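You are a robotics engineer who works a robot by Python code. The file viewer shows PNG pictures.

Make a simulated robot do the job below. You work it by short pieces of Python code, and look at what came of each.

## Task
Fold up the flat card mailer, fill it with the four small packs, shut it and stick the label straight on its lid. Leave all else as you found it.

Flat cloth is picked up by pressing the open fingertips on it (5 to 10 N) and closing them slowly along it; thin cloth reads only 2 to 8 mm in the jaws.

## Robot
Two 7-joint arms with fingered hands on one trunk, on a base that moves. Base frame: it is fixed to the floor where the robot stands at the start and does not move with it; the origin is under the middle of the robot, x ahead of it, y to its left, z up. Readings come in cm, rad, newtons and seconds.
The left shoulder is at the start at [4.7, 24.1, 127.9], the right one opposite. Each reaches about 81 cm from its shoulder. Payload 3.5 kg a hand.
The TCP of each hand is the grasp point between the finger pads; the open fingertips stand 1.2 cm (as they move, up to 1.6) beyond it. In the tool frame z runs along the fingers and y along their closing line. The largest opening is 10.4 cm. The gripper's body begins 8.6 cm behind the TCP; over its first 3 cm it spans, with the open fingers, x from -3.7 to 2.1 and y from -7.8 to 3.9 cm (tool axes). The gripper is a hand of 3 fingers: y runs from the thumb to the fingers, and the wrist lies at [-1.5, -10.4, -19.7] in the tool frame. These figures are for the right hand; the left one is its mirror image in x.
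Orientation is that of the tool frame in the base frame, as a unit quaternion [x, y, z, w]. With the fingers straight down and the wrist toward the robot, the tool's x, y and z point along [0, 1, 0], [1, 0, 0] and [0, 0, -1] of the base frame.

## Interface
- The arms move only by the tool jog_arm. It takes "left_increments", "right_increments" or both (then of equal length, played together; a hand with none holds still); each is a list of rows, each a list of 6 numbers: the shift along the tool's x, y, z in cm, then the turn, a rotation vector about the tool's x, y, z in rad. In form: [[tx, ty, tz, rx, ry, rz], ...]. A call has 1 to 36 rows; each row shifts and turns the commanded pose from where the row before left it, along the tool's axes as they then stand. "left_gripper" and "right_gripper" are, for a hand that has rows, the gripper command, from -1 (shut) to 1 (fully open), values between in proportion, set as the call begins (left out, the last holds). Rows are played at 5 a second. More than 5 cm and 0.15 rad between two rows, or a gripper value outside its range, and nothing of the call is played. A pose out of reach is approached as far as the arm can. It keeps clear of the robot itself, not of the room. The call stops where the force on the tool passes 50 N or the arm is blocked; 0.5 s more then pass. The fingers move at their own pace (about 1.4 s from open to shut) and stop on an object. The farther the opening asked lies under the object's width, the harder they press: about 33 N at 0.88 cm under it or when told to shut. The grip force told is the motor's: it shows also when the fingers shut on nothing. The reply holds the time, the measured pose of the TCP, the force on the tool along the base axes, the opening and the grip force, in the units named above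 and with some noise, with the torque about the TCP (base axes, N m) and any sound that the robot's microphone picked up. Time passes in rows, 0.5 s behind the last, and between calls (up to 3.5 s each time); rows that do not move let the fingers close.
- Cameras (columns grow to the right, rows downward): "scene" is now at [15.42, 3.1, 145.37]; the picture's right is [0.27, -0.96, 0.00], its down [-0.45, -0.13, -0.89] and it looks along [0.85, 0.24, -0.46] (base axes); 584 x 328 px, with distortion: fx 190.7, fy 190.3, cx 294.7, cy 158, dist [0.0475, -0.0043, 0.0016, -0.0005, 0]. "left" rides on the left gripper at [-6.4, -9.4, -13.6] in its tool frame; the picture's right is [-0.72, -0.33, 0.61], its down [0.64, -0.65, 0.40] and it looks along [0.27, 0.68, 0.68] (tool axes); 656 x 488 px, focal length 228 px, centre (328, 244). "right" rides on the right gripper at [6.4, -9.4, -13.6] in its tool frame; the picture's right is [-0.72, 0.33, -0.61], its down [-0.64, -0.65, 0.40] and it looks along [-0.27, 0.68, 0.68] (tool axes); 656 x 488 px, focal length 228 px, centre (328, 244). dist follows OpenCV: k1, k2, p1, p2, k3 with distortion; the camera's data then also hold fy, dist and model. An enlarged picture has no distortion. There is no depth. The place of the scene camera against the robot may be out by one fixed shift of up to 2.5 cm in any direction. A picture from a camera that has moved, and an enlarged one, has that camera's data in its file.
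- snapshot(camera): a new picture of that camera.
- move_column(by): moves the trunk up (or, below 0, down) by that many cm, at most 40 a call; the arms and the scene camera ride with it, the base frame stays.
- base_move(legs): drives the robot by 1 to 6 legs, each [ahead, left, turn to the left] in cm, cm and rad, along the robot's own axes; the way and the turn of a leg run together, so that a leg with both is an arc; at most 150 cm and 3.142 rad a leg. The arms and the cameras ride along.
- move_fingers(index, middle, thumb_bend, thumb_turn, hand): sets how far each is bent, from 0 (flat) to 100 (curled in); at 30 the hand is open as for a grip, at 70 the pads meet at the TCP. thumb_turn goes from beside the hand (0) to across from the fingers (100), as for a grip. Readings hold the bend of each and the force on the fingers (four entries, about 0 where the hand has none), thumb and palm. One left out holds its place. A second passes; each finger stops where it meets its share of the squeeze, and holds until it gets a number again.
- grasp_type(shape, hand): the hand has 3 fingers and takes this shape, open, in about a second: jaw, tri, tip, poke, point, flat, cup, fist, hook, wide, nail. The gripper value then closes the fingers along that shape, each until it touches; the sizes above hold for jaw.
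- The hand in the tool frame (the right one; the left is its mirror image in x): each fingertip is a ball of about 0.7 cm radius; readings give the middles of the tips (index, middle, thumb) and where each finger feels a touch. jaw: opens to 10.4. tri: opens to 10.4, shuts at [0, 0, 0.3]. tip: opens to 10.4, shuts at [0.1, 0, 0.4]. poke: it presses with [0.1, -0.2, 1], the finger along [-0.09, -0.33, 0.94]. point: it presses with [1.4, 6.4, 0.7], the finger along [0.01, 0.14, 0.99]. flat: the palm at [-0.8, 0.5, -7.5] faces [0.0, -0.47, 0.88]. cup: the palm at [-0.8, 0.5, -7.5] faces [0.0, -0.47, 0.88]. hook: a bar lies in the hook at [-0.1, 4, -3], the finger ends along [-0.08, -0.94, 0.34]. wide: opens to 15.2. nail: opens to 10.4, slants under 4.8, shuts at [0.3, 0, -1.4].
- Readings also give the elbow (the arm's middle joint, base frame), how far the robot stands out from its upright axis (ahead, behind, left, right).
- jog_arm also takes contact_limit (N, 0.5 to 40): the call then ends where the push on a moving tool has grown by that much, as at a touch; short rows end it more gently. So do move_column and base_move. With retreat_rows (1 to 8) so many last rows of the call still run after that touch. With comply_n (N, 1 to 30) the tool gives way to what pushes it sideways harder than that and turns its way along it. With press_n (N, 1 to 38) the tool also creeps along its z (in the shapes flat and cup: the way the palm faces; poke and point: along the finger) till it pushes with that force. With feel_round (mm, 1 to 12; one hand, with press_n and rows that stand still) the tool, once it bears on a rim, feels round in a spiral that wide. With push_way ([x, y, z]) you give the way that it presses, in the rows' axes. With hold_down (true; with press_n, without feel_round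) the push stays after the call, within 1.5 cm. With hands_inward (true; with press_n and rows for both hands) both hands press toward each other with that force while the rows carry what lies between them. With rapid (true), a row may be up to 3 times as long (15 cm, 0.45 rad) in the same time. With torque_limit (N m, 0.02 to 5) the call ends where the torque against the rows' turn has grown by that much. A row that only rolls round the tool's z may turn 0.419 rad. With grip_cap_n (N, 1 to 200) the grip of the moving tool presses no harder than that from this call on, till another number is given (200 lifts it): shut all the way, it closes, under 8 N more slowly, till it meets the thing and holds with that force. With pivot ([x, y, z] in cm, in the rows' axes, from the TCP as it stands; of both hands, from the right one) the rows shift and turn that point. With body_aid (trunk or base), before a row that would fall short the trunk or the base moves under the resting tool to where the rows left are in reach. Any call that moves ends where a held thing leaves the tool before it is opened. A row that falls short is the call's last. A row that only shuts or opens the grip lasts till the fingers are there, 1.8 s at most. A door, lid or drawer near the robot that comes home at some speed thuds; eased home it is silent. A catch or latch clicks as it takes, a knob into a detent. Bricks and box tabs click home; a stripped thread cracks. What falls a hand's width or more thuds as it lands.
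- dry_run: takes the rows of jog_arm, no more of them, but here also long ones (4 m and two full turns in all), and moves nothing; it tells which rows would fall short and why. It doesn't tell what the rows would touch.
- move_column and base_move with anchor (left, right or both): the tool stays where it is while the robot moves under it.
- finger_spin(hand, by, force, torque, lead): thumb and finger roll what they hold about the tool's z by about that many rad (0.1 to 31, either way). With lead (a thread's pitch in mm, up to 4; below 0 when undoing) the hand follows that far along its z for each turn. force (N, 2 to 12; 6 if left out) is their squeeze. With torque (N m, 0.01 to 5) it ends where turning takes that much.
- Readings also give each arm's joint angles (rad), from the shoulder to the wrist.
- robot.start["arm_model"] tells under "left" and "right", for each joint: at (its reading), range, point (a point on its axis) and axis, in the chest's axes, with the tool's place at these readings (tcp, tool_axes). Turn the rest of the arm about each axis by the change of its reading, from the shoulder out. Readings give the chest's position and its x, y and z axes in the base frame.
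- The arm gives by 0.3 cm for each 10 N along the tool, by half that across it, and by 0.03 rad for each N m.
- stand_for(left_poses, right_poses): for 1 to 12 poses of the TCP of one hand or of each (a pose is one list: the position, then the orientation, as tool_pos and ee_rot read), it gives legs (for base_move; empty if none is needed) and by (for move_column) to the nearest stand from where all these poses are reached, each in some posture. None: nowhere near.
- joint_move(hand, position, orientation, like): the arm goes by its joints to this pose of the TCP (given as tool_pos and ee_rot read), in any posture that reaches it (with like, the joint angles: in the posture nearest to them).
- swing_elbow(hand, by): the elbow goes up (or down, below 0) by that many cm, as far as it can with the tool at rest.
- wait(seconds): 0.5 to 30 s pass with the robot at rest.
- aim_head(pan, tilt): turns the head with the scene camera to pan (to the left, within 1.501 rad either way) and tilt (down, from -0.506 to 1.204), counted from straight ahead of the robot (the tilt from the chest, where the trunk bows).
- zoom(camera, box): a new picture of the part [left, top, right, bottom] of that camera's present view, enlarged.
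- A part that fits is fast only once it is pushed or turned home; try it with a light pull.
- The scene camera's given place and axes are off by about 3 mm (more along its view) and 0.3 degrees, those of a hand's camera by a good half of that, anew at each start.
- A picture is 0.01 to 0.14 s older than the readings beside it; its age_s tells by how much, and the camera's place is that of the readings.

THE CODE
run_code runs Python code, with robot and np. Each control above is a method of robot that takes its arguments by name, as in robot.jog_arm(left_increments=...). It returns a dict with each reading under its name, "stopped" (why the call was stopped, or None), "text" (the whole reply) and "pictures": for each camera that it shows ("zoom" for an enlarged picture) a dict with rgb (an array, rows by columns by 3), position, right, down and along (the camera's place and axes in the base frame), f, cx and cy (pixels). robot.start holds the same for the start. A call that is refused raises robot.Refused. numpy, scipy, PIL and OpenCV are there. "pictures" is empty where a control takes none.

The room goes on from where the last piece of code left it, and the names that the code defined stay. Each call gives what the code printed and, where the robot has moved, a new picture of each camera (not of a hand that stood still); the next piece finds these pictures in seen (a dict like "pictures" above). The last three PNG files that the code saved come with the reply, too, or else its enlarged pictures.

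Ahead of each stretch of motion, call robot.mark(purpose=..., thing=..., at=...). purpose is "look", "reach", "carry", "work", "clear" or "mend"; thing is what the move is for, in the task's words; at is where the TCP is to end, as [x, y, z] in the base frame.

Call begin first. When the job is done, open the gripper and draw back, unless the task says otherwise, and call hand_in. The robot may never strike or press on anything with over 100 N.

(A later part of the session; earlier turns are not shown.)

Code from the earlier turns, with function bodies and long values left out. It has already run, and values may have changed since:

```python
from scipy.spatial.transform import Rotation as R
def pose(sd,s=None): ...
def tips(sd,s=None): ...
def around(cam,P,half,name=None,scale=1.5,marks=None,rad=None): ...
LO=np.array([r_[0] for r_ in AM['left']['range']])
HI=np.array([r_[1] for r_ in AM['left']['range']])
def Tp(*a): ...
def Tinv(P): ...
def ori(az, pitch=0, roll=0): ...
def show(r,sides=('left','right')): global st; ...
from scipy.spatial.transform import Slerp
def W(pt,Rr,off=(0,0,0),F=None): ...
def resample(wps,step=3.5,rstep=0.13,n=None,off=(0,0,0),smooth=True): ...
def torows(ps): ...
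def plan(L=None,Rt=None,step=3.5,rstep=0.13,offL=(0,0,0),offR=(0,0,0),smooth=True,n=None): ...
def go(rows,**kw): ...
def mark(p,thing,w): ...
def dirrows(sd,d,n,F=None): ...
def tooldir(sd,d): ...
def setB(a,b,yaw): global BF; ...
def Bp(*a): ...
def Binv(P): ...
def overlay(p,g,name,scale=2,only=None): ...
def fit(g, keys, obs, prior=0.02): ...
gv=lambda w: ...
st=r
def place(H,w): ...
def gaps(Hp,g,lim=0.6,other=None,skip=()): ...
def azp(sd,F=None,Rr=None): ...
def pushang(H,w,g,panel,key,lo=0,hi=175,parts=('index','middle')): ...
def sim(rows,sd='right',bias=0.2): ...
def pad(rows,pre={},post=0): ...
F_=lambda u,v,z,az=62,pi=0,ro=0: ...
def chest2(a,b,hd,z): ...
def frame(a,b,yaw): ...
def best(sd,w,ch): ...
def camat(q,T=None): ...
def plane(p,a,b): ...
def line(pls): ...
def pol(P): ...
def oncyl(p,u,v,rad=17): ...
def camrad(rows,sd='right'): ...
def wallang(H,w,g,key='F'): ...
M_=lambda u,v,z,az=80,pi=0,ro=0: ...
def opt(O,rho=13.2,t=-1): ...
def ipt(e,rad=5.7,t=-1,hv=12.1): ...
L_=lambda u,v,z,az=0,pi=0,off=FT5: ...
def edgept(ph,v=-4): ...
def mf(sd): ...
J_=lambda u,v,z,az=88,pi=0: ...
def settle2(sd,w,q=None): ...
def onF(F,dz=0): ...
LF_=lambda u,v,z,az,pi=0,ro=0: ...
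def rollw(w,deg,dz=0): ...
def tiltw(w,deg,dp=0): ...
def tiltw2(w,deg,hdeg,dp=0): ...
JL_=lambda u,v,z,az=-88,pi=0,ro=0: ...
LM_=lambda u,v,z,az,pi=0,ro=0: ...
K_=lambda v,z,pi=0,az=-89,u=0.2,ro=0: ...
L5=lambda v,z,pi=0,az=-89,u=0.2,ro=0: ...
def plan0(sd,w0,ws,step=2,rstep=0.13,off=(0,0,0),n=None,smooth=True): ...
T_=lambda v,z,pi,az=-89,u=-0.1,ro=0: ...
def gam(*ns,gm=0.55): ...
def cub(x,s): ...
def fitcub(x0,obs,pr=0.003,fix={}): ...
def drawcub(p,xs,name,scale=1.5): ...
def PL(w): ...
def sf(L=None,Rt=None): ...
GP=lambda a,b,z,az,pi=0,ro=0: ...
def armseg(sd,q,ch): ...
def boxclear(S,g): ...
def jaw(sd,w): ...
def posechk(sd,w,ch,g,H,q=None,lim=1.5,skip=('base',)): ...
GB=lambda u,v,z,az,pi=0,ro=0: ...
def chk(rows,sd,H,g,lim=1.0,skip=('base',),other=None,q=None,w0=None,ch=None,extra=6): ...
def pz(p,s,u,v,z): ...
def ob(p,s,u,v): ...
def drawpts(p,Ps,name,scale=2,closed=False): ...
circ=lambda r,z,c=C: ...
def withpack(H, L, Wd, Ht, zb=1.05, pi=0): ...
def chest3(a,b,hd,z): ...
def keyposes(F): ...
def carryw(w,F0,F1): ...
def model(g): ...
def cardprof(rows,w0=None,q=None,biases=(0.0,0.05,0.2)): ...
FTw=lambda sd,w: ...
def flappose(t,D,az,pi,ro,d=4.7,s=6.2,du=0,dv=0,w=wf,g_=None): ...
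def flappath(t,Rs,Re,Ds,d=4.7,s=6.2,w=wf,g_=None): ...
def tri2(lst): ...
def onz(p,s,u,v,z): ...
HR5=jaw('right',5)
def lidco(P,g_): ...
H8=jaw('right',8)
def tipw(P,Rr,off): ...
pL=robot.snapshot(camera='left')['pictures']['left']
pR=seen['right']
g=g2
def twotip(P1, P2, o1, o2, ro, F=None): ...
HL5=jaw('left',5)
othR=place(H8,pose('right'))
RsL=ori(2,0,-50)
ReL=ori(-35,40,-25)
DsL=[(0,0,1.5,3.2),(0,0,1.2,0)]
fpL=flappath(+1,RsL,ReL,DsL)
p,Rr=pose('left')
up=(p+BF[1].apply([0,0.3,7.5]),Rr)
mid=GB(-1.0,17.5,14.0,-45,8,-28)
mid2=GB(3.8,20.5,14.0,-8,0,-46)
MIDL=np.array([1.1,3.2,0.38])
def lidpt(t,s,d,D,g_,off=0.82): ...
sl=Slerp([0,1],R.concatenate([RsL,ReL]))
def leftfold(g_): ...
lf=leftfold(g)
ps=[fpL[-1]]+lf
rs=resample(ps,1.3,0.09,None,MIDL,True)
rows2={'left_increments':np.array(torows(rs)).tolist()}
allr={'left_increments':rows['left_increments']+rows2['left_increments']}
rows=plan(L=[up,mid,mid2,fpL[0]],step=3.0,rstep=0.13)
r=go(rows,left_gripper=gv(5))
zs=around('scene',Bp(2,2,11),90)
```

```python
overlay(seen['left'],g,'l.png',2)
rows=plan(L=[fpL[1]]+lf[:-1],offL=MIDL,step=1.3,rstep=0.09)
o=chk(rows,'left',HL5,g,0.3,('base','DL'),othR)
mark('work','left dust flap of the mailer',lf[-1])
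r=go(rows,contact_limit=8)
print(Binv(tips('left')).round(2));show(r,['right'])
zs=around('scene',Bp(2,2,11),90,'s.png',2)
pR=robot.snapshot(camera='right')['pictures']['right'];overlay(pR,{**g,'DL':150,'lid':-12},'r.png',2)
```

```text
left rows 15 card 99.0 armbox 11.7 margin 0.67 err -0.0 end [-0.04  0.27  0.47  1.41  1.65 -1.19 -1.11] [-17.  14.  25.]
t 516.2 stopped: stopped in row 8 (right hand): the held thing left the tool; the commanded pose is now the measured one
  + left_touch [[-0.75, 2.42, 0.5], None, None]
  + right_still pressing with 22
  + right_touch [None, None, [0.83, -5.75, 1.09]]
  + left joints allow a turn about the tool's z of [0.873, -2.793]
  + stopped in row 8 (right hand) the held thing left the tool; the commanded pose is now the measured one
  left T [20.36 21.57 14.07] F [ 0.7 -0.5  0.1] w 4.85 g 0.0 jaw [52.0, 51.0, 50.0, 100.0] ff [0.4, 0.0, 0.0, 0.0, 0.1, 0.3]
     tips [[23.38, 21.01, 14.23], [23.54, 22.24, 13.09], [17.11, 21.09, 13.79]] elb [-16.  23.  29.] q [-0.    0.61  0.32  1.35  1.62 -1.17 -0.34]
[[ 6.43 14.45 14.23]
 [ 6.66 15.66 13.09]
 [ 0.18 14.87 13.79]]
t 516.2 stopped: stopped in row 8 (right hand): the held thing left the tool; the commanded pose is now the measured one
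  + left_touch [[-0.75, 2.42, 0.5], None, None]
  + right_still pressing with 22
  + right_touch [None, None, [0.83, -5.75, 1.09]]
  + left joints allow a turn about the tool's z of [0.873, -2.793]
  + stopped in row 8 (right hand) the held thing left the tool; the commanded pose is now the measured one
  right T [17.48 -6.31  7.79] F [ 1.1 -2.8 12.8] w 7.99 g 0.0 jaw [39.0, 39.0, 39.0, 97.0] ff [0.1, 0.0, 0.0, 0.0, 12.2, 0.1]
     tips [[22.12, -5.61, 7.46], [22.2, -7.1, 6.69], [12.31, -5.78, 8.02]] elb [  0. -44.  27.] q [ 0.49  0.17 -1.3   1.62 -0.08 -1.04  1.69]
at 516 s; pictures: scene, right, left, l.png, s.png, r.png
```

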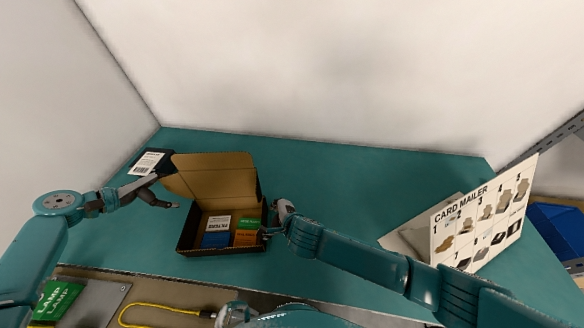

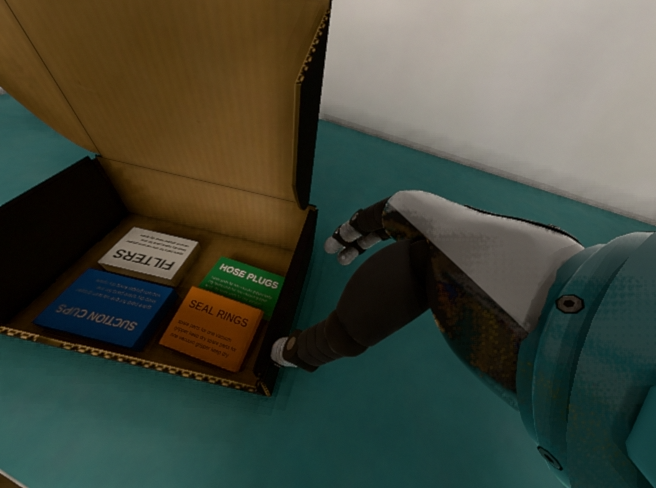

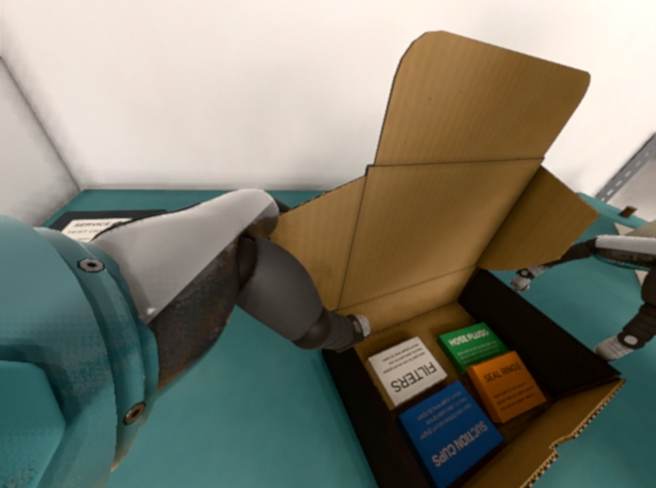

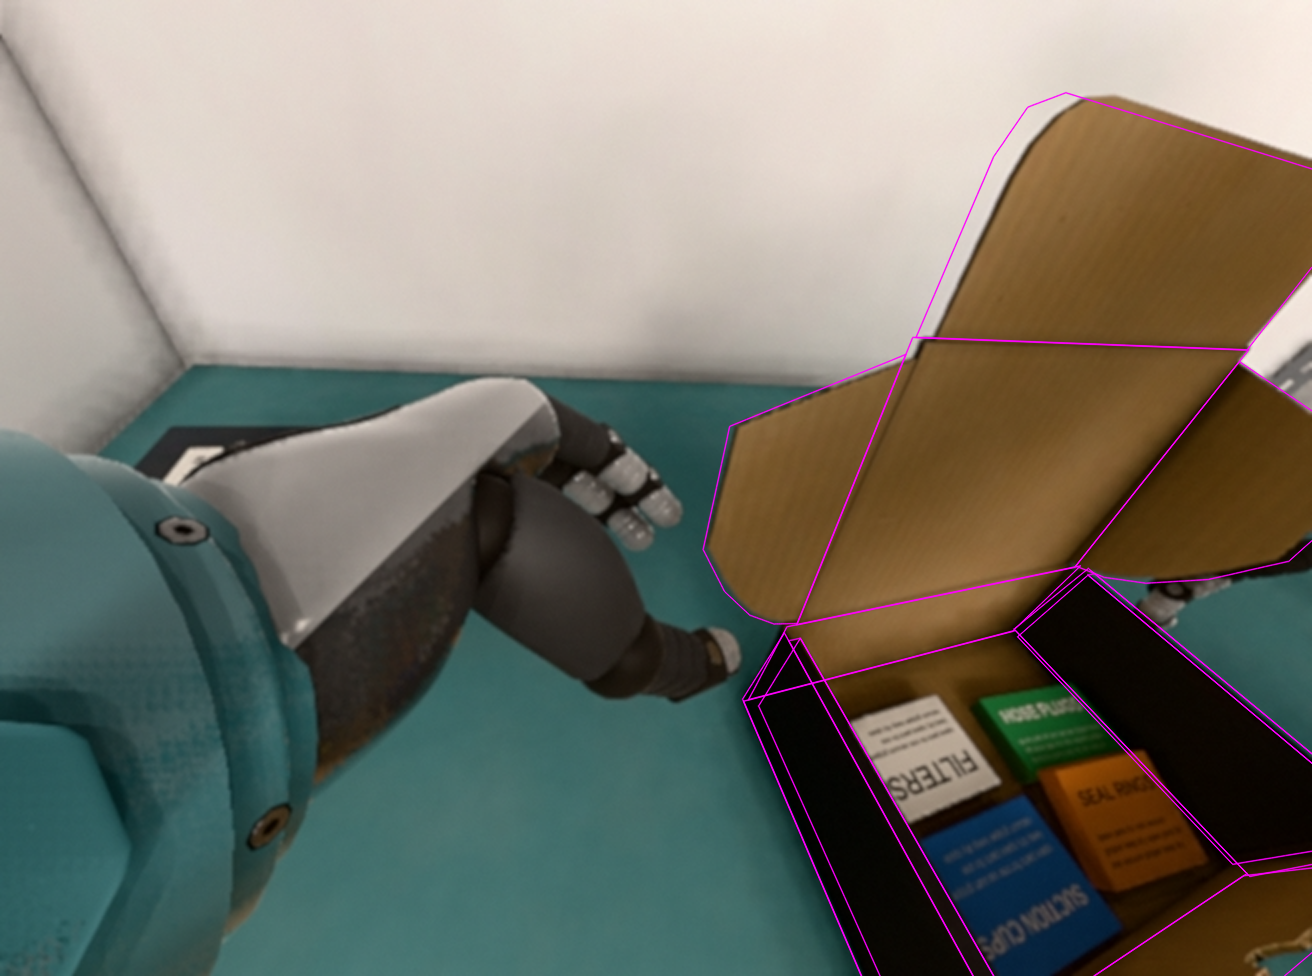

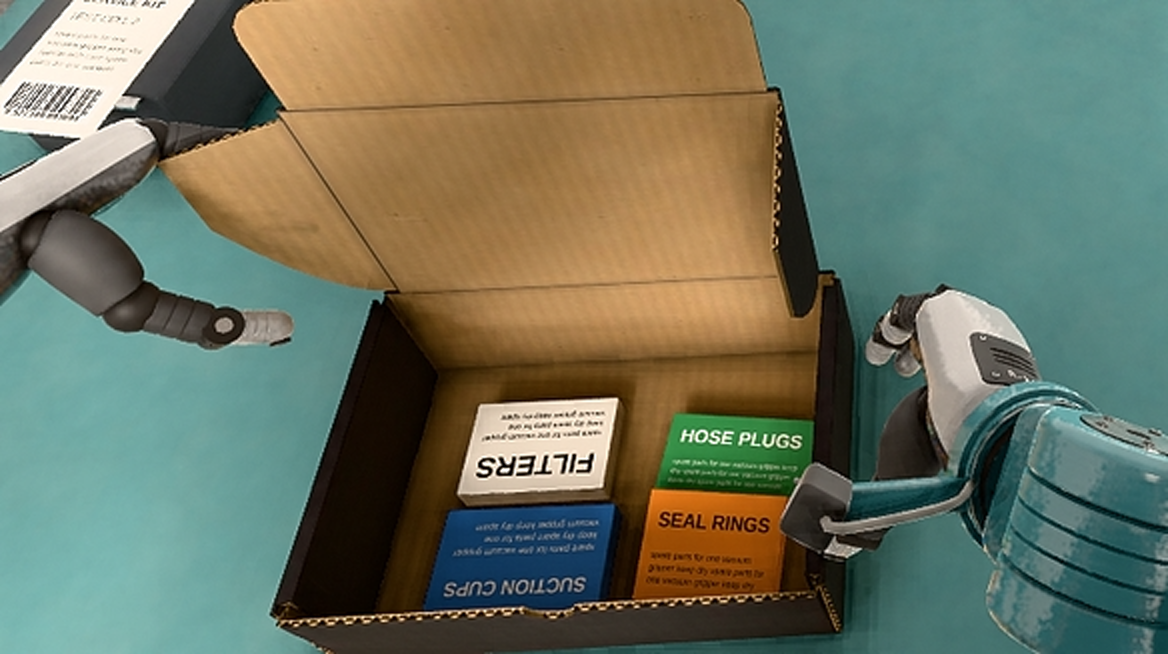

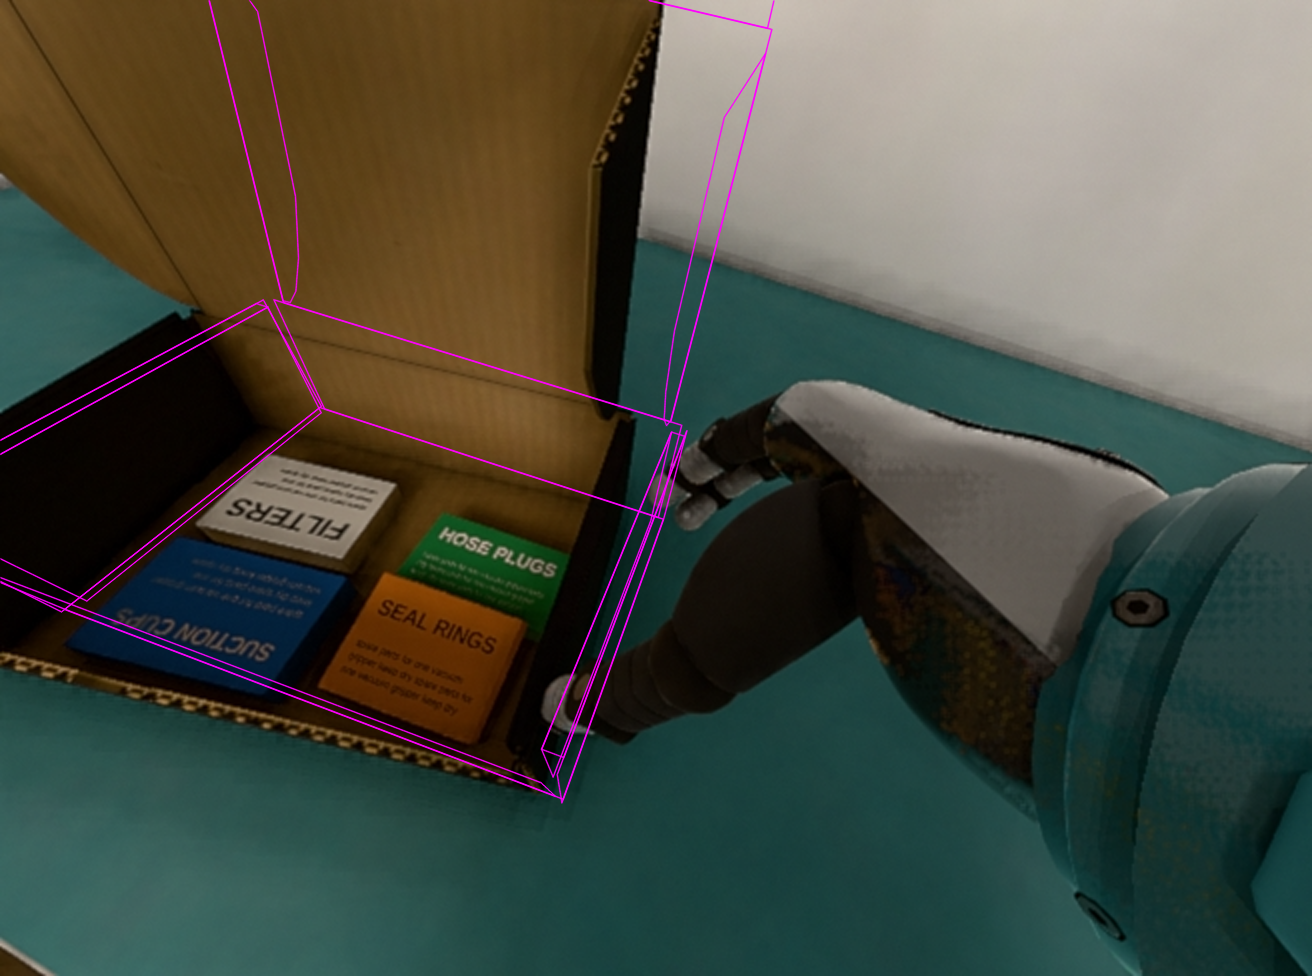

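```python
pL=seen['left'];pR=seen['right']
obs=[(zs,2,'lid',1,779,90),(zs,2,'lid',2,280,111),(zs,2,'lid',3,392,291),(zs,2,'F',2,272,617),(zs,2,'base',0,841,632),(zs,2,'DR',5,774,250),(zs,2,'DL',5,157,163),(zs,2,'B',0,0,0),(zs,2,'B',3,438,371),
(pL,1,'lid',1,543,158),(pL,1,'lid',2,367,165),(pL,1,'DR',5,598,213),(pL,1,'F',1,624,381),(pL,1,'lid',0,477,266),(pR,1,'lid',3,97,155),(pR,1,'base',0,270,395),(pR,1,'DR',5,297,83)]
obs=[o for o in obs if o[4]]
g2=fit({**g,'yaw':11,'lid':0,'DL':10},['a','b','yaw','lid','DR','DL'],obs)
overlay(pR,g2,'r.png',2);overlay(zs,g2,'s.png',2);overlay(pL,g2,'l.png',2)
```

```text
{'a': 16.19, 'b': 7.71, 'yaw': 9.27, 'lid': -0.48, 'DR': 91.94, 'DL': 2.03} err [0.07 0.17 0.22 0.29 0.18 0.15 0.05 0.38 0.18 0.38 0.24 0.2  0.11 0.22 0.22 0.14]
at 516 s; pictures: r.png, s.png, l.png
```

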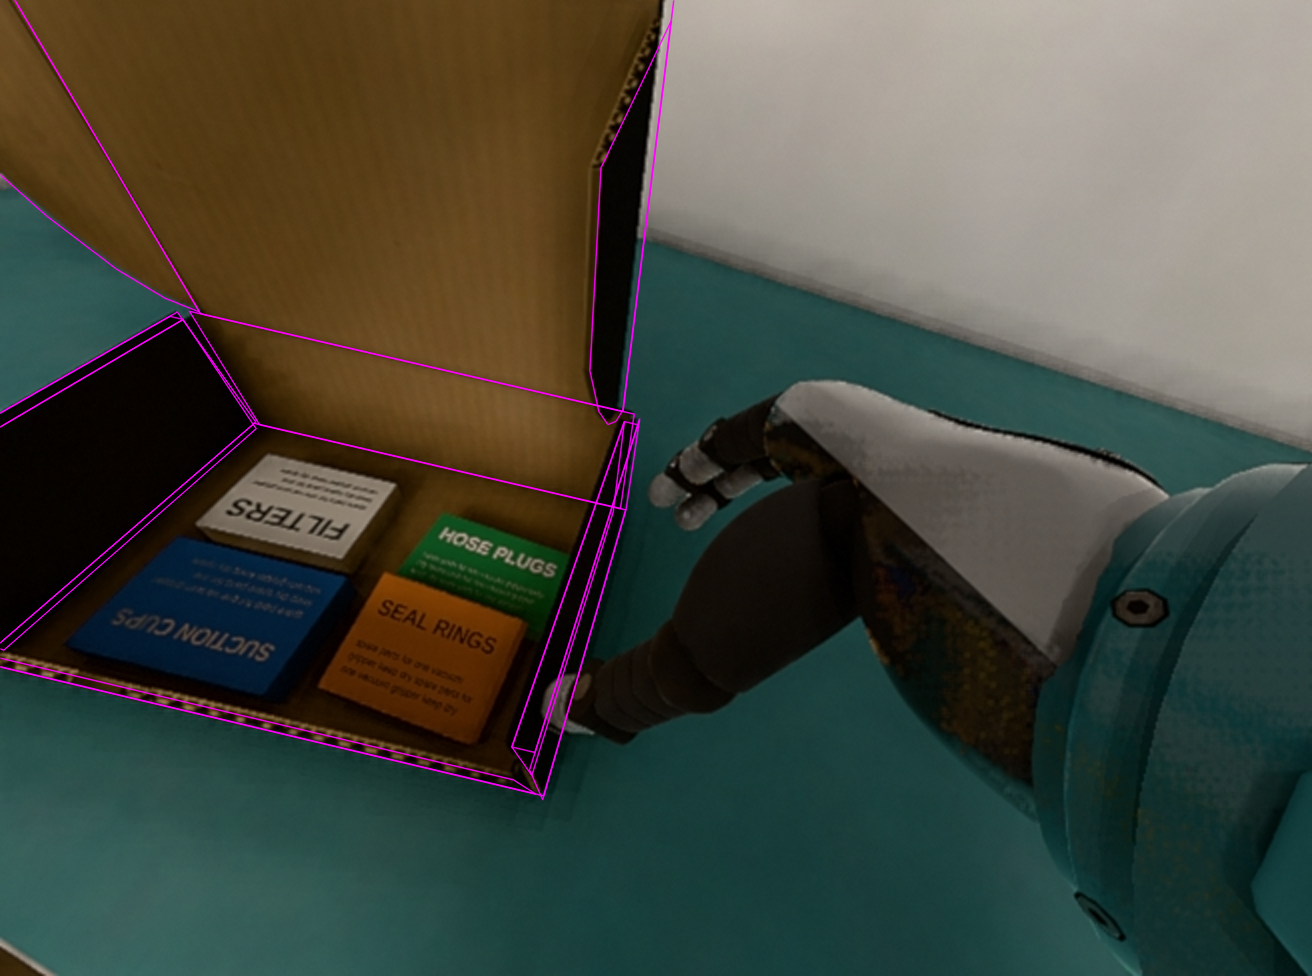

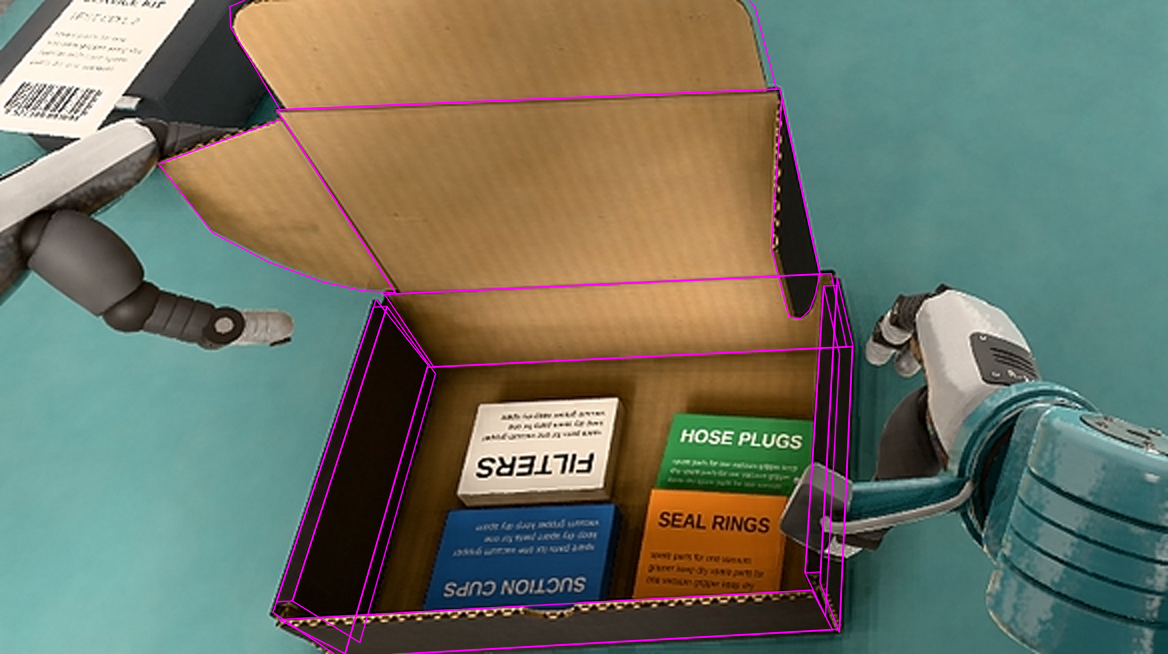

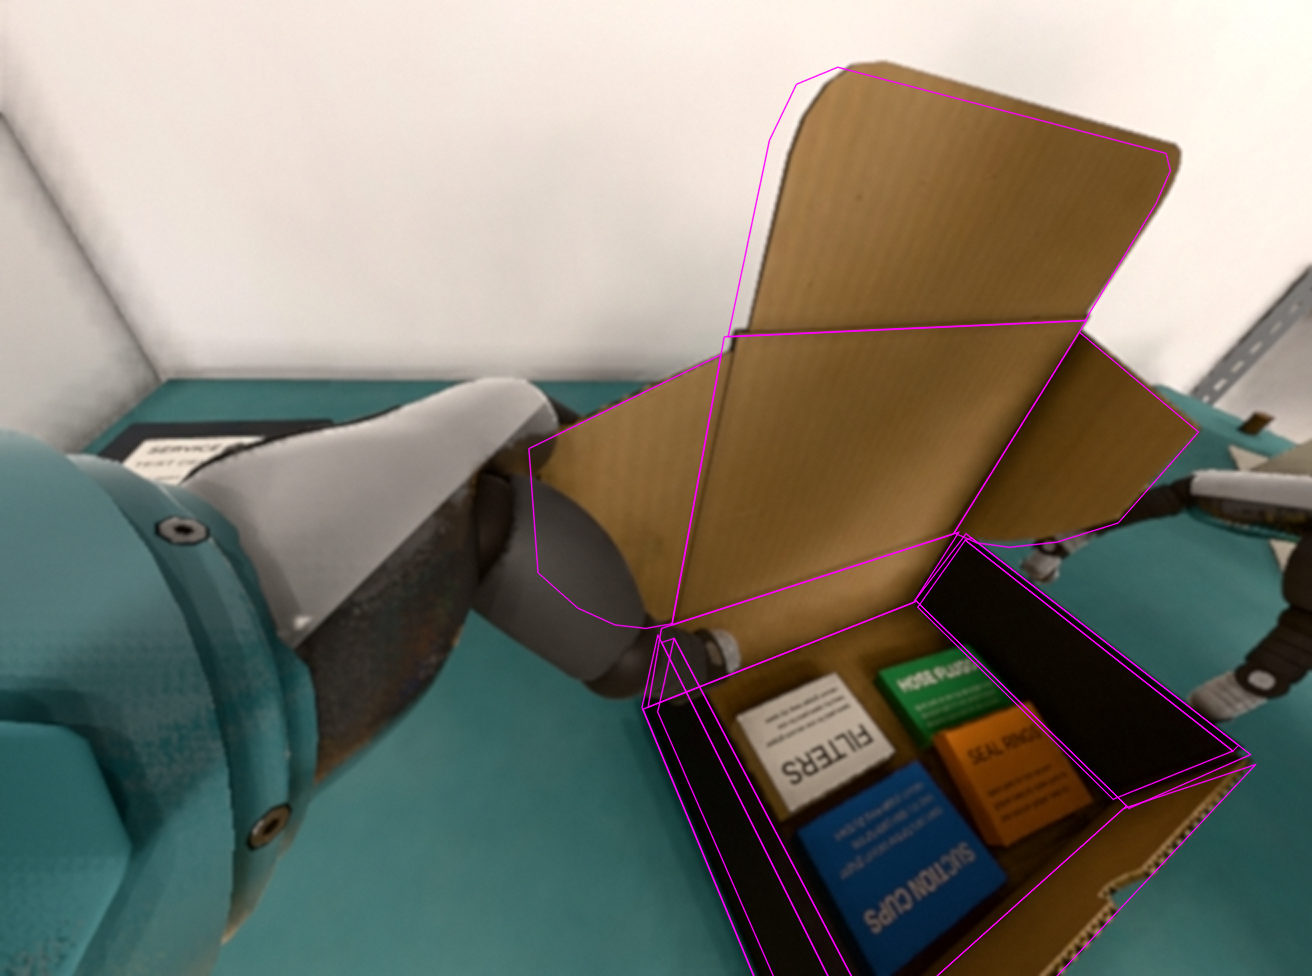

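```python
g=g2;G=g;setB(g['a'],g['b'],g['yaw'])
print(Binv(tips('right')).round(2),Binv(tips('left')).round(2))
print({k:HR5[k][-1].round(2) for k in ('index','middle','thumb')})
V5=(HR5['index'][-1,:3]+HR5['middle'][-1,:3])/2;T5=HR5['thumb'][-1,:3]
# groove point sits 0.15 lower than a tip on the flat top; thumb nail stands 0.1 proud
wV,x=twotip([-0.4,-11.8,8.25],[-6.7,-11.8,8.5],V5,T5,0);print(x)
for ld in (-0.5,5,10): print(ld,gaps(place(HR5,wV),{**g,'lid':ld},1.2,None,('base','OR','SR','IR')))
wUp=(wV[0]+[0,0,0.8],wV[1])
p,Rr=pose('right')
w1=(p+BF[1].apply([-1.2,0.1,1.9]),Slerp([0,1],R.concatenate([Rr,wV[1]]))([0.25])[0])
rows=plan(Rt=[w1,wUp],step=1.2,rstep=0.1)
chk(rows,'right',HR5,g,0.4);camrad(rows)
sl=Slerp([0,1],R.concatenate([RsL,ReL]))
lf=leftfold({**g,'lid':-4})
rows2=plan(L=lf,offL=MIDL,step=1.3,rstep=0.09)
chk(rows2,'left',HL5,g,0.3,('base','DL'),place(HR5,wV))
```

```text
[[  3.71 -14.1    7.46]
 [  3.54 -15.58   6.69]
 [ -6.01 -12.69   8.02]] [[ 9.24 11.97 14.23]
 [ 9.59 13.15 13.09]
 [ 3.06 13.06 13.79]]
{'index': array([0.6 , 3.18, 0.32, 0.7 ]), 'middle': array([-1.1 ,  3.2 ,  0.41,  0.7 ]), 'thumb': array([ 0.  , -3.28,  0.25,  0.7 ])}
[ 2.22 -1.29]
-0.5 [('thumb', 'F', 0.8)]
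5 [('palm', 'DR', 0.9), ('thumb', 'F', 0.8), ('index', 'DR', 0.7), ('middle', 'DR', 1.0)]
10 [('palm', 'DR', 0.1), ('thumb', 'F', 0.8), ('index', 'DR', 0.1), ('middle', 'DR', 0.8)]
right rows 7 card 13.2 armbox 14.2 margin 0.05 err -0.0 end [ 0.09 -0.35 -0.87  1.49 -0.6  -1.32  0.73] [-11. -30.  26.]
cam radius min 28.5, z min 24.1
18 [ 4.6 15.6 14.4] 24.0 [('index', 'DL', 0.6)]
50 [ 2.  14.6 13.9] 63.0 [('index', 'DL', 0.6)]
88 [ 0.6 11.9 13.5] 100.0 []
122 [ 1.3  9.3 12.5] 127.0 []
150 [ 3.   8.  11.3] 150.0 [('middle', 'DL', 0.6)]
170 [ 4.5  7.5 10.5] 170.0 [('middle', 'DL', 0.6)]
left rows 13 card 99.0 armbox 10.3 margin 0.60 err -0.0 end [-0.09  0.2   0.55  1.44  1.66 -1.16 -1.19] [-19.  13.  24.]
   12 [19.4 15.8 10.5] [('middle', 'lid', -0.0)]
at 516 s; pictures: none, as the robot has not moved
```

```python
print(LO,HI)
print(robot.dry_run(**rows)['text'])
print(st['right_joint angles'])
```

```text
[-1.15 -0.4  -2.57  0.03 -2.86 -2.01 -3.  ] [2.97 2.57 2.57 2.51 2.86 2.01 3.  ]
every row is in reach
right fingertips at the last pose, as now bent (base frame): [[84.1, 29.3, 88.3], [83.8, 27.6, 88.3], [74.3, 30.5, 88.5]]
[0.494, 0.166, -1.299, 1.621, -0.077, -1.037, 1.688]
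at 516 s; pictures: scene
```

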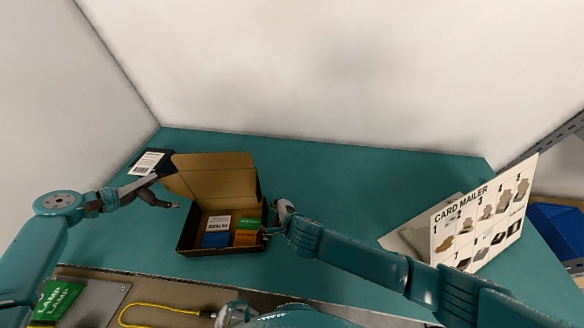

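```python
mark('mend','hold on the right wall of the mailer',wV)
r=go({'right_increments':dirrows('right',[-0.3,-0.2,1.6],2,BF)})
hook=W(lidpt(1,5.8,5.0,0,{**g,'lid':-3},off=1.35),RsL,MIDL,BF)
print(Binv(hook[0]+hook[1].apply(MIDL)))
wUp=(wV[0]+[0,0,1.0],wV[1])
p,Rr=pose('right')
w1=((p+wUp[0])/2+[0,0,0.4],Slerp([0,1],R.concatenate([Rr,wV[1]]))([0.45])[0])
rows=plan(Rt=[w1,wUp],L=[hook],step=1.2,rstep=0.1)
o=chk(rows,'right',HR5,g,0.4);o2=chk(rows,'left',HL5,{**g,'lid':-3},0.2)
r=go(rows,right_gripper=gv(5))
print(Binv(tips('right')).round(2),Binv(tips('left')).round(2))
zr=around('right',Bp(-2,-12,8),110);overlay(zr,g,'r.png',2)
zs=around('scene',Bp(2,2,11),90);overlay(zs,g,'s.png',2)
zl=around('left',Bp(-2,-10,8),70);overlay(zl,g,'l.png',2)
```

```text
t 517.7 stopped: None
  + right joints allow a turn about the tool's z of [0.698, -6.283]
  right T [17.13 -6.69  8.86] F [-0.7 -0.1  0.3] w 7.8 g 0.0 jaw [39.0, 39.0, 41.0, 99.0] ff [0.0, 0.0, 0.0, 0.1, 0.1, 0.0]
     tips [[21.78, -6.02, 8.6], [21.86, -7.52, 7.86], [12.34, -6.45, 8.8]] elb [  0. -45.  26.] q [ 0.48  0.17 -1.3   1.67 -0.1  -1.09  1.68]
[10.14 16.25 13.3 ]
right rows 6 card 13.3 armbox 14.3 margin 0.06 err -0.0 end [ 0.1  -0.34 -0.88  1.5  -0.59 -1.33  0.73] [-11. -30.  26.]
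left rows 6 card 99.0 armbox 14.1 margin 0.79 err -0.0 end [ 0.01  0.55  0.45  1.34  1.5  -1.22 -0.25] [-16.  22.  28.]
   0 [20.4 22.1 14.1] [('palm', 'DL', 0.2), ('index', 'DL', -0.7)]
   1 [20.4 22.6 14.2] [('index', 'DL', -0.6)]
   2 [20.4 23.  14.2] [('index', 'DL', -0.3)]
   3 [20.5 23.5 14.3] [('index', 'DL', -0.1)]
   4 [20.5 23.9 14.3] [('index', 'DL', 0.2)]
t 520.0 stopped: None
  + left joints allow a turn about the tool's z of [0.873, -2.618]
  + right joints allow a turn about the tool's z of [0.175, -2.443]
  left T [20.42 24.35 14.49] F [0.2 0.1 1. ] w 5.01 g 0.1 jaw [51.0, 51.0, 50.0, 100.0] ff [0.0, 0.0, 0.1, 0.0, 0.0, 0.0]
     tips [[23.66, 24.27, 14.84], [23.45, 25.39, 13.39], [17.25, 23.45, 14.32]] elb [-17.  24.  29.] q [-0.04  0.62  0.37  1.35  1.61 -1.12 -0.25]
  right T [14.5  -4.35  9.61] F [-0.3 -0.  -0.7] w 4.9 g 0.0 jaw [51.0, 50.0, 51.0, 100.0] ff [0.0, 0.0, 0.0, 0.0, 0.0, 0.0]
     tips [[17.48, -3.14, 9.16], [17.84, -4.79, 9.17], [11.23, -4.99, 9.41]] elb [  4. -36.  30.] q [ 0.7  -0.11 -1.51  1.5   0.03 -1.52  1.4 ]
[[ -0.47 -10.92   9.16]
 [ -0.39 -12.6    9.17]
 [ -6.94 -11.73   9.41]] [[10.04 15.14 14.84]
 [10.02 16.28 13.39]
 [ 3.59 15.36 14.32]]
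at 520 s; pictures: scene, right, left, r.png, s.png, l.png
```

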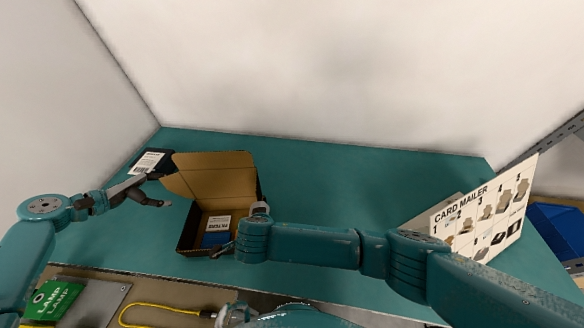

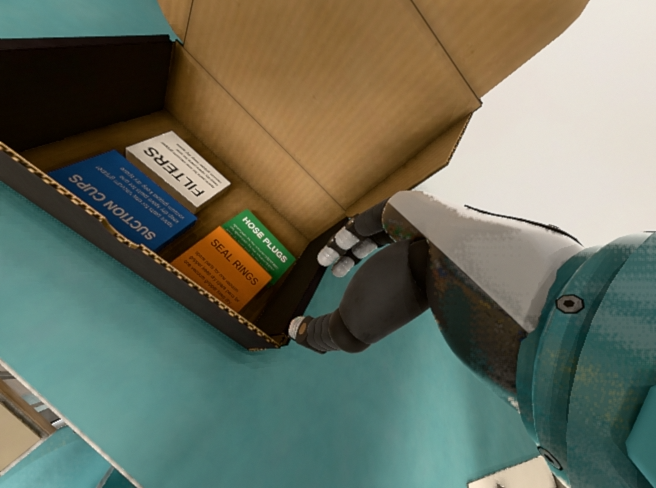

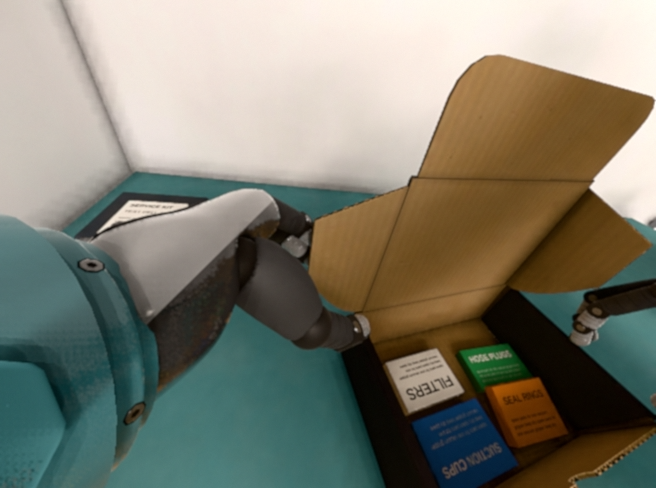

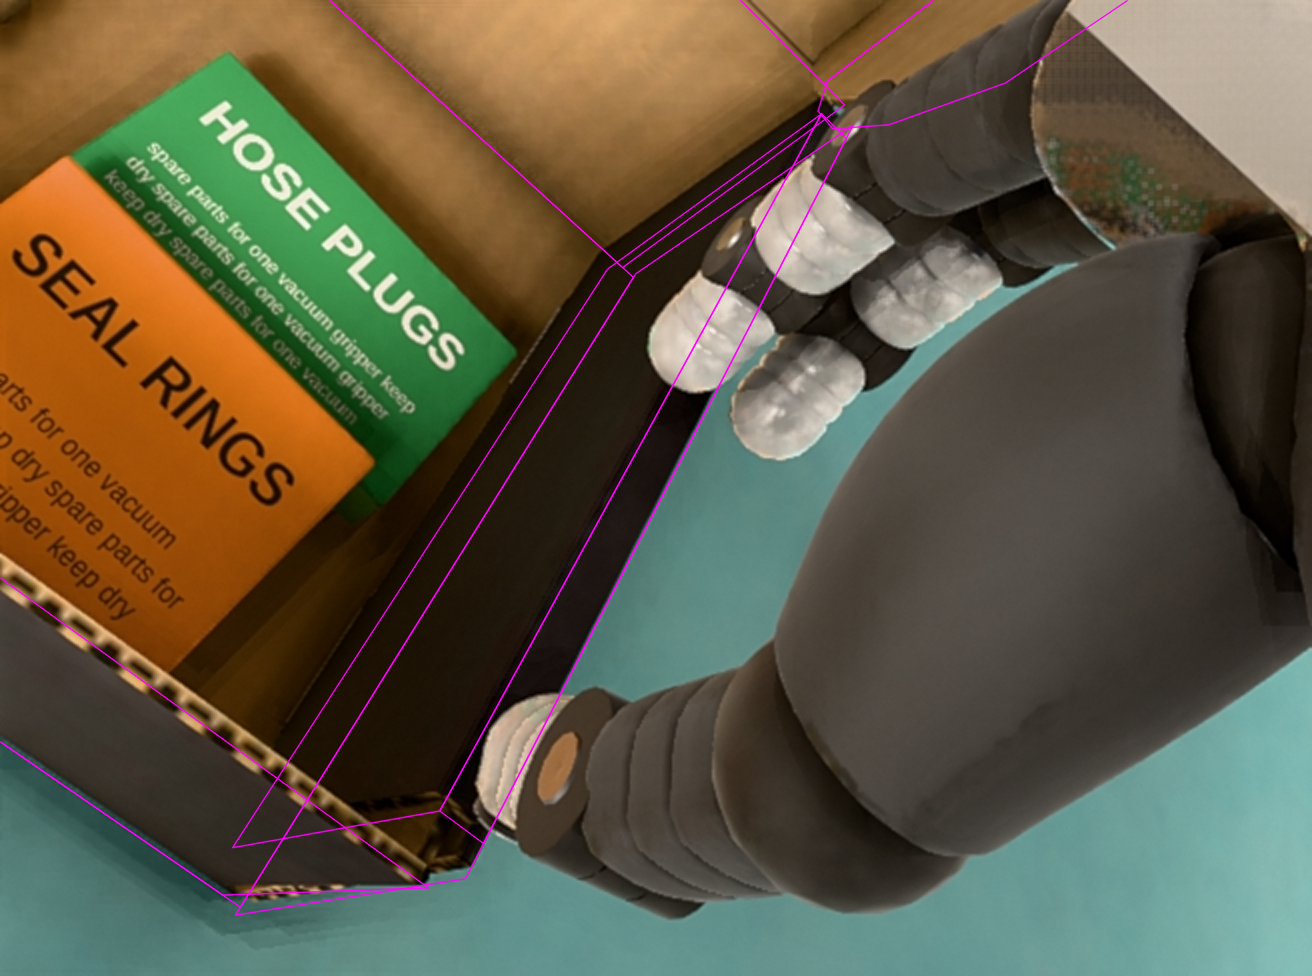

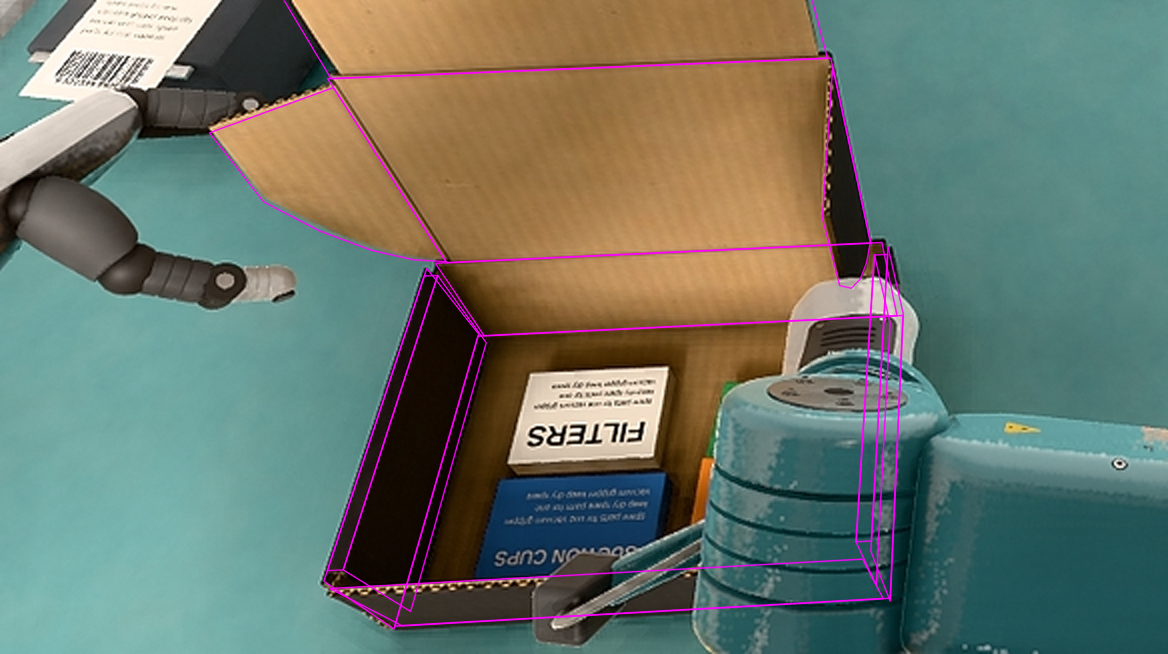

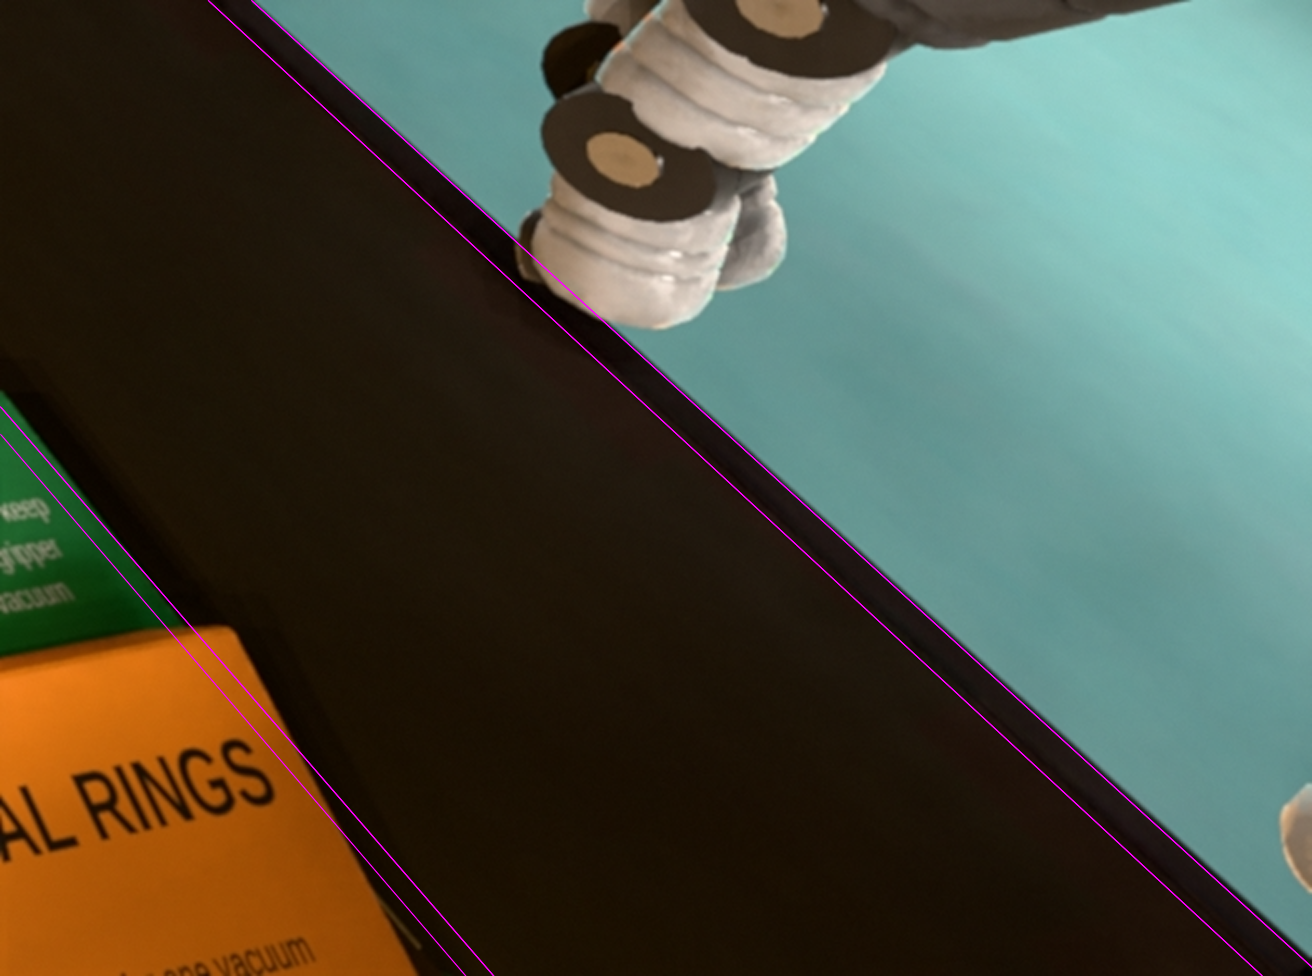

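```python
for uv in ((432,797),(466,812),(545,600),(603,610),(660,405),(708,405)): print(uv,onz(zr,2,*uv,7.8).round(2))
```

```text
(432, 797) [ -7.35 -11.3    7.8 ]
(466, 812) [ -7.25 -11.78   7.8 ]
(545, 600) [ -4.41 -11.35   7.8 ]
(603, 610) [ -3.97 -12.17   7.8 ]
(660, 405) [ -0.64 -11.45   7.8 ]
(708, 405) [ -0.   -12.16   7.8 ]
at 520 s; pictures: none, as the robot has not moved
```

```python
p,Rr=pose('right')
w=(p+BF[1].apply([0.55,-0.02,-0.65]),Rr)
rows=plan(Rt=[w],n=2);rows['right_increments']+=[[0]*6]*6
mark('work','hold the mailer down by its right wall',w)
r=go(rows,press_n=26,push_way=tooldir('right',[0,0,-1]),hold_down=True)
print(Binv(tips('right')).round(2))
p,Rr=pose('right')
for k in range(3):
    if st['right_touch'][k]: print(Binv(p+Rr.apply(st['right_touch'][k])).round(2))
zr=around('right',Bp(-2,-12,8),110);overlay(zr,g,'r.png',1.5)
```

```text
t 522.0 stopped: None
  + left_mean force [-0.17, -0.18, -0.02]
  + right_mean force [-2.56, -1.14, 25.51]
  + right_still pressing with 26
  + right_touch [None, [-0.69, 3.07, 1.12], [-0.05, -3.85, 1.16]]
  + right joints allow a turn about the tool's z of [0.175, -1.396]
  right T [15.03 -3.85  8.83] F [-2.8 -2.7 26. ] w 5.12 g 0.0 jaw [51.0, 52.0, 50.0, 100.0] ff [0.1, 9.1, 0.1, 0.0, 16.9, 0.0]
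     tips [[18.01, -2.63, 8.38], [18.24, -4.24, 8.46], [11.57, -4.49, 8.48]] elb [  4. -36.  30.] q [ 0.7  -0.12 -1.5   1.44  0.03 -1.47  1.39]
[[  0.13 -10.49   8.38]
 [  0.1  -12.13   8.46]
 [ -6.52 -11.29   8.48]]
[  0.06 -11.78   7.63]
[ -6.88 -11.42   7.76]
at 522 s; pictures: scene, right, r.png
```

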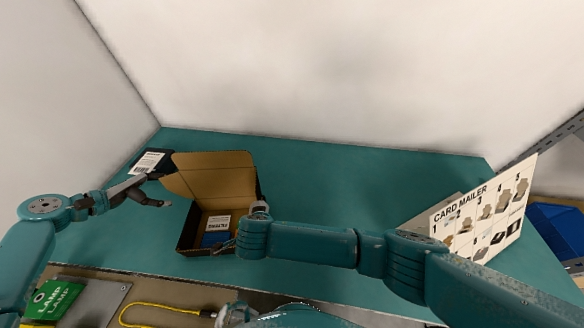

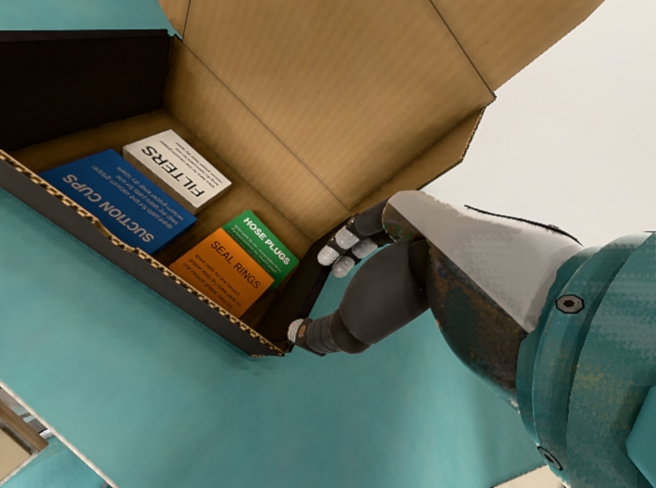

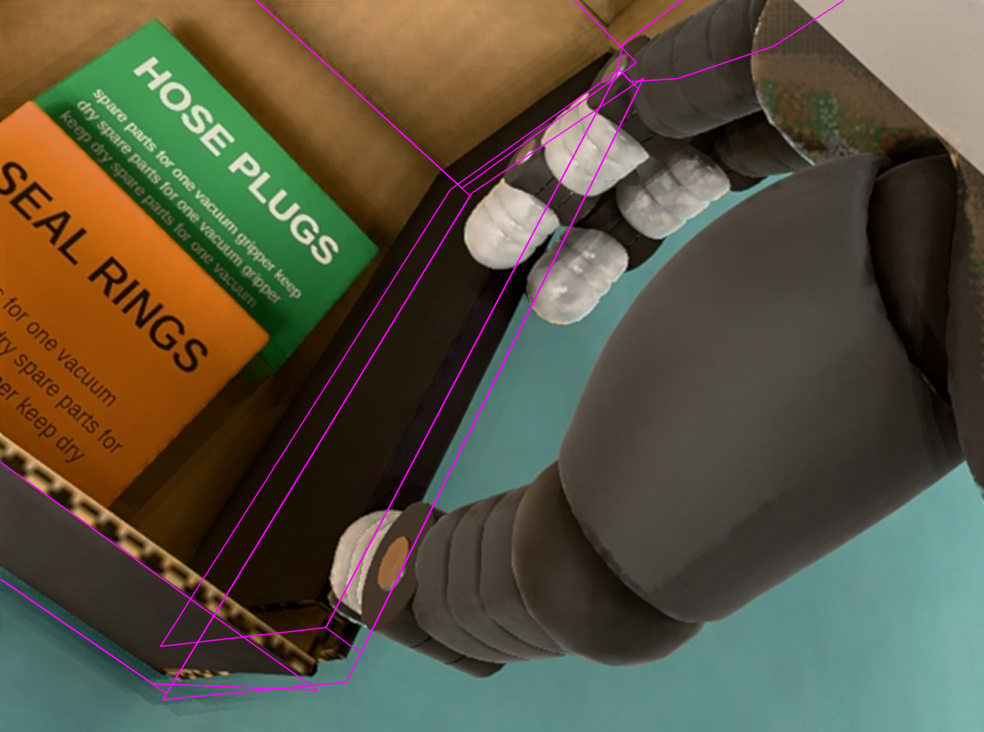

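```python
def shiftB(du,dv,dyaw=0):
    global g,G
    T=Tinv(Bp(du,dv,0));g={**g,'a':round(float(T[0]),2),'b':round(float(T[1]),2),'yaw':g['yaw']+dyaw};G=g;setB(g['a'],g['b'],g['yaw'])
shiftB(0,0.25)
lf=leftfold({**g,'lid':-3})
rows=plan(L=lf[:3],offL=MIDL,step=1.2,rstep=0.09)
o=chk(rows,'left',HL5,g,0.3,('base','DL'),place(HR5,pose('right')))
mark('work','left dust flap of the mailer',lf[-1])
r=go(rows,contact_limit=8)
print(Binv(tips('left')).round(2));show(r,['right'])
zs=around('scene',Bp(2,2,11),90,'s.png',2)
pR=robot.snapshot(camera='right')['pictures']['right'];overlay(pR,{**g,'DL':95,'lid':-3},'r.png',2)
```

```text
18 [ 4.5 15.6 14.4] 23.0 [('index', 'DL', 0.5)]
50 [ 1.9 14.6 13.9] 63.0 [('index', 'DL', 0.6)]
88 [ 0.5 11.9 13.4] 101.0 []
122 [ 1.2  9.3 12.5] 128.0 []
150 [ 3.   8.  11.2] 150.0 [('middle', 'DL', 0.6)]
170 [ 4.4  7.5 10.5] 170.0 [('middle', 'DL', 0.6)]
left rows 7 card 99.0 armbox 16.1 margin 0.78 err -0.0 end [-0.25  0.38  0.56  1.6   1.61 -1.14 -0.58] [-23.  17.  27.]
t 525.9 stopped: None
  + left_touch [[-1.02, 3.11, 1.25], None, None]
  + right_still pressing with 26
  + right_touch [None, [-0.63, 3.06, 1.22], [0.05, -3.66, 1.24]]
  + left joints allow a turn about the tool's z of [2.269, -3.316]
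  left T [14.45 20.05 13.6 ] F [ 0.5  1.7 -0.2] w 4.9 g 0.1 jaw [53.0, 51.0, 50.0, 100.0] ff [2.4, 0.1, 0.0, 0.0, 0.1, 0.1]
     tips [[17.37, 19.66, 14.53], [17.74, 20.97, 13.4], [11.37, 19.48, 12.61]] elb [-24.  19.  28.] q [-0.29  0.44  0.52  1.61  1.67 -1.07 -0.57]
[[ 3.09 11.35 14.53]
 [ 3.66 12.59 13.4 ]
 [-2.87 12.14 12.61]]
t 525.9 stopped: None
  + left_touch [[-1.02, 3.11, 1.25], None, None]
  + right_still pressing with 26
  + right_touch [None, [-0.63, 3.06, 1.22], [0.05, -3.66, 1.24]]
  + left joints allow a turn about the tool's z of [2.269, -3.316]
  right T [14.92 -4.    8.88] F [-5.4 -3.3 26.2] w 4.95 g 0.1 jaw [50.0, 51.0, 51.0, 100.0] ff [0.2, 11.6, 0.0, 0.0, 15.3, 0.0]
     tips [[18.09, -2.73, 8.41], [18.24, -4.48, 8.38], [11.81, -4.55, 8.61]] elb [  4. -36.  30.] q [ 0.69 -0.12 -1.51  1.45  0.03 -1.47  1.4 ]
at 526 s; pictures: scene, left, s.png, r.png
```

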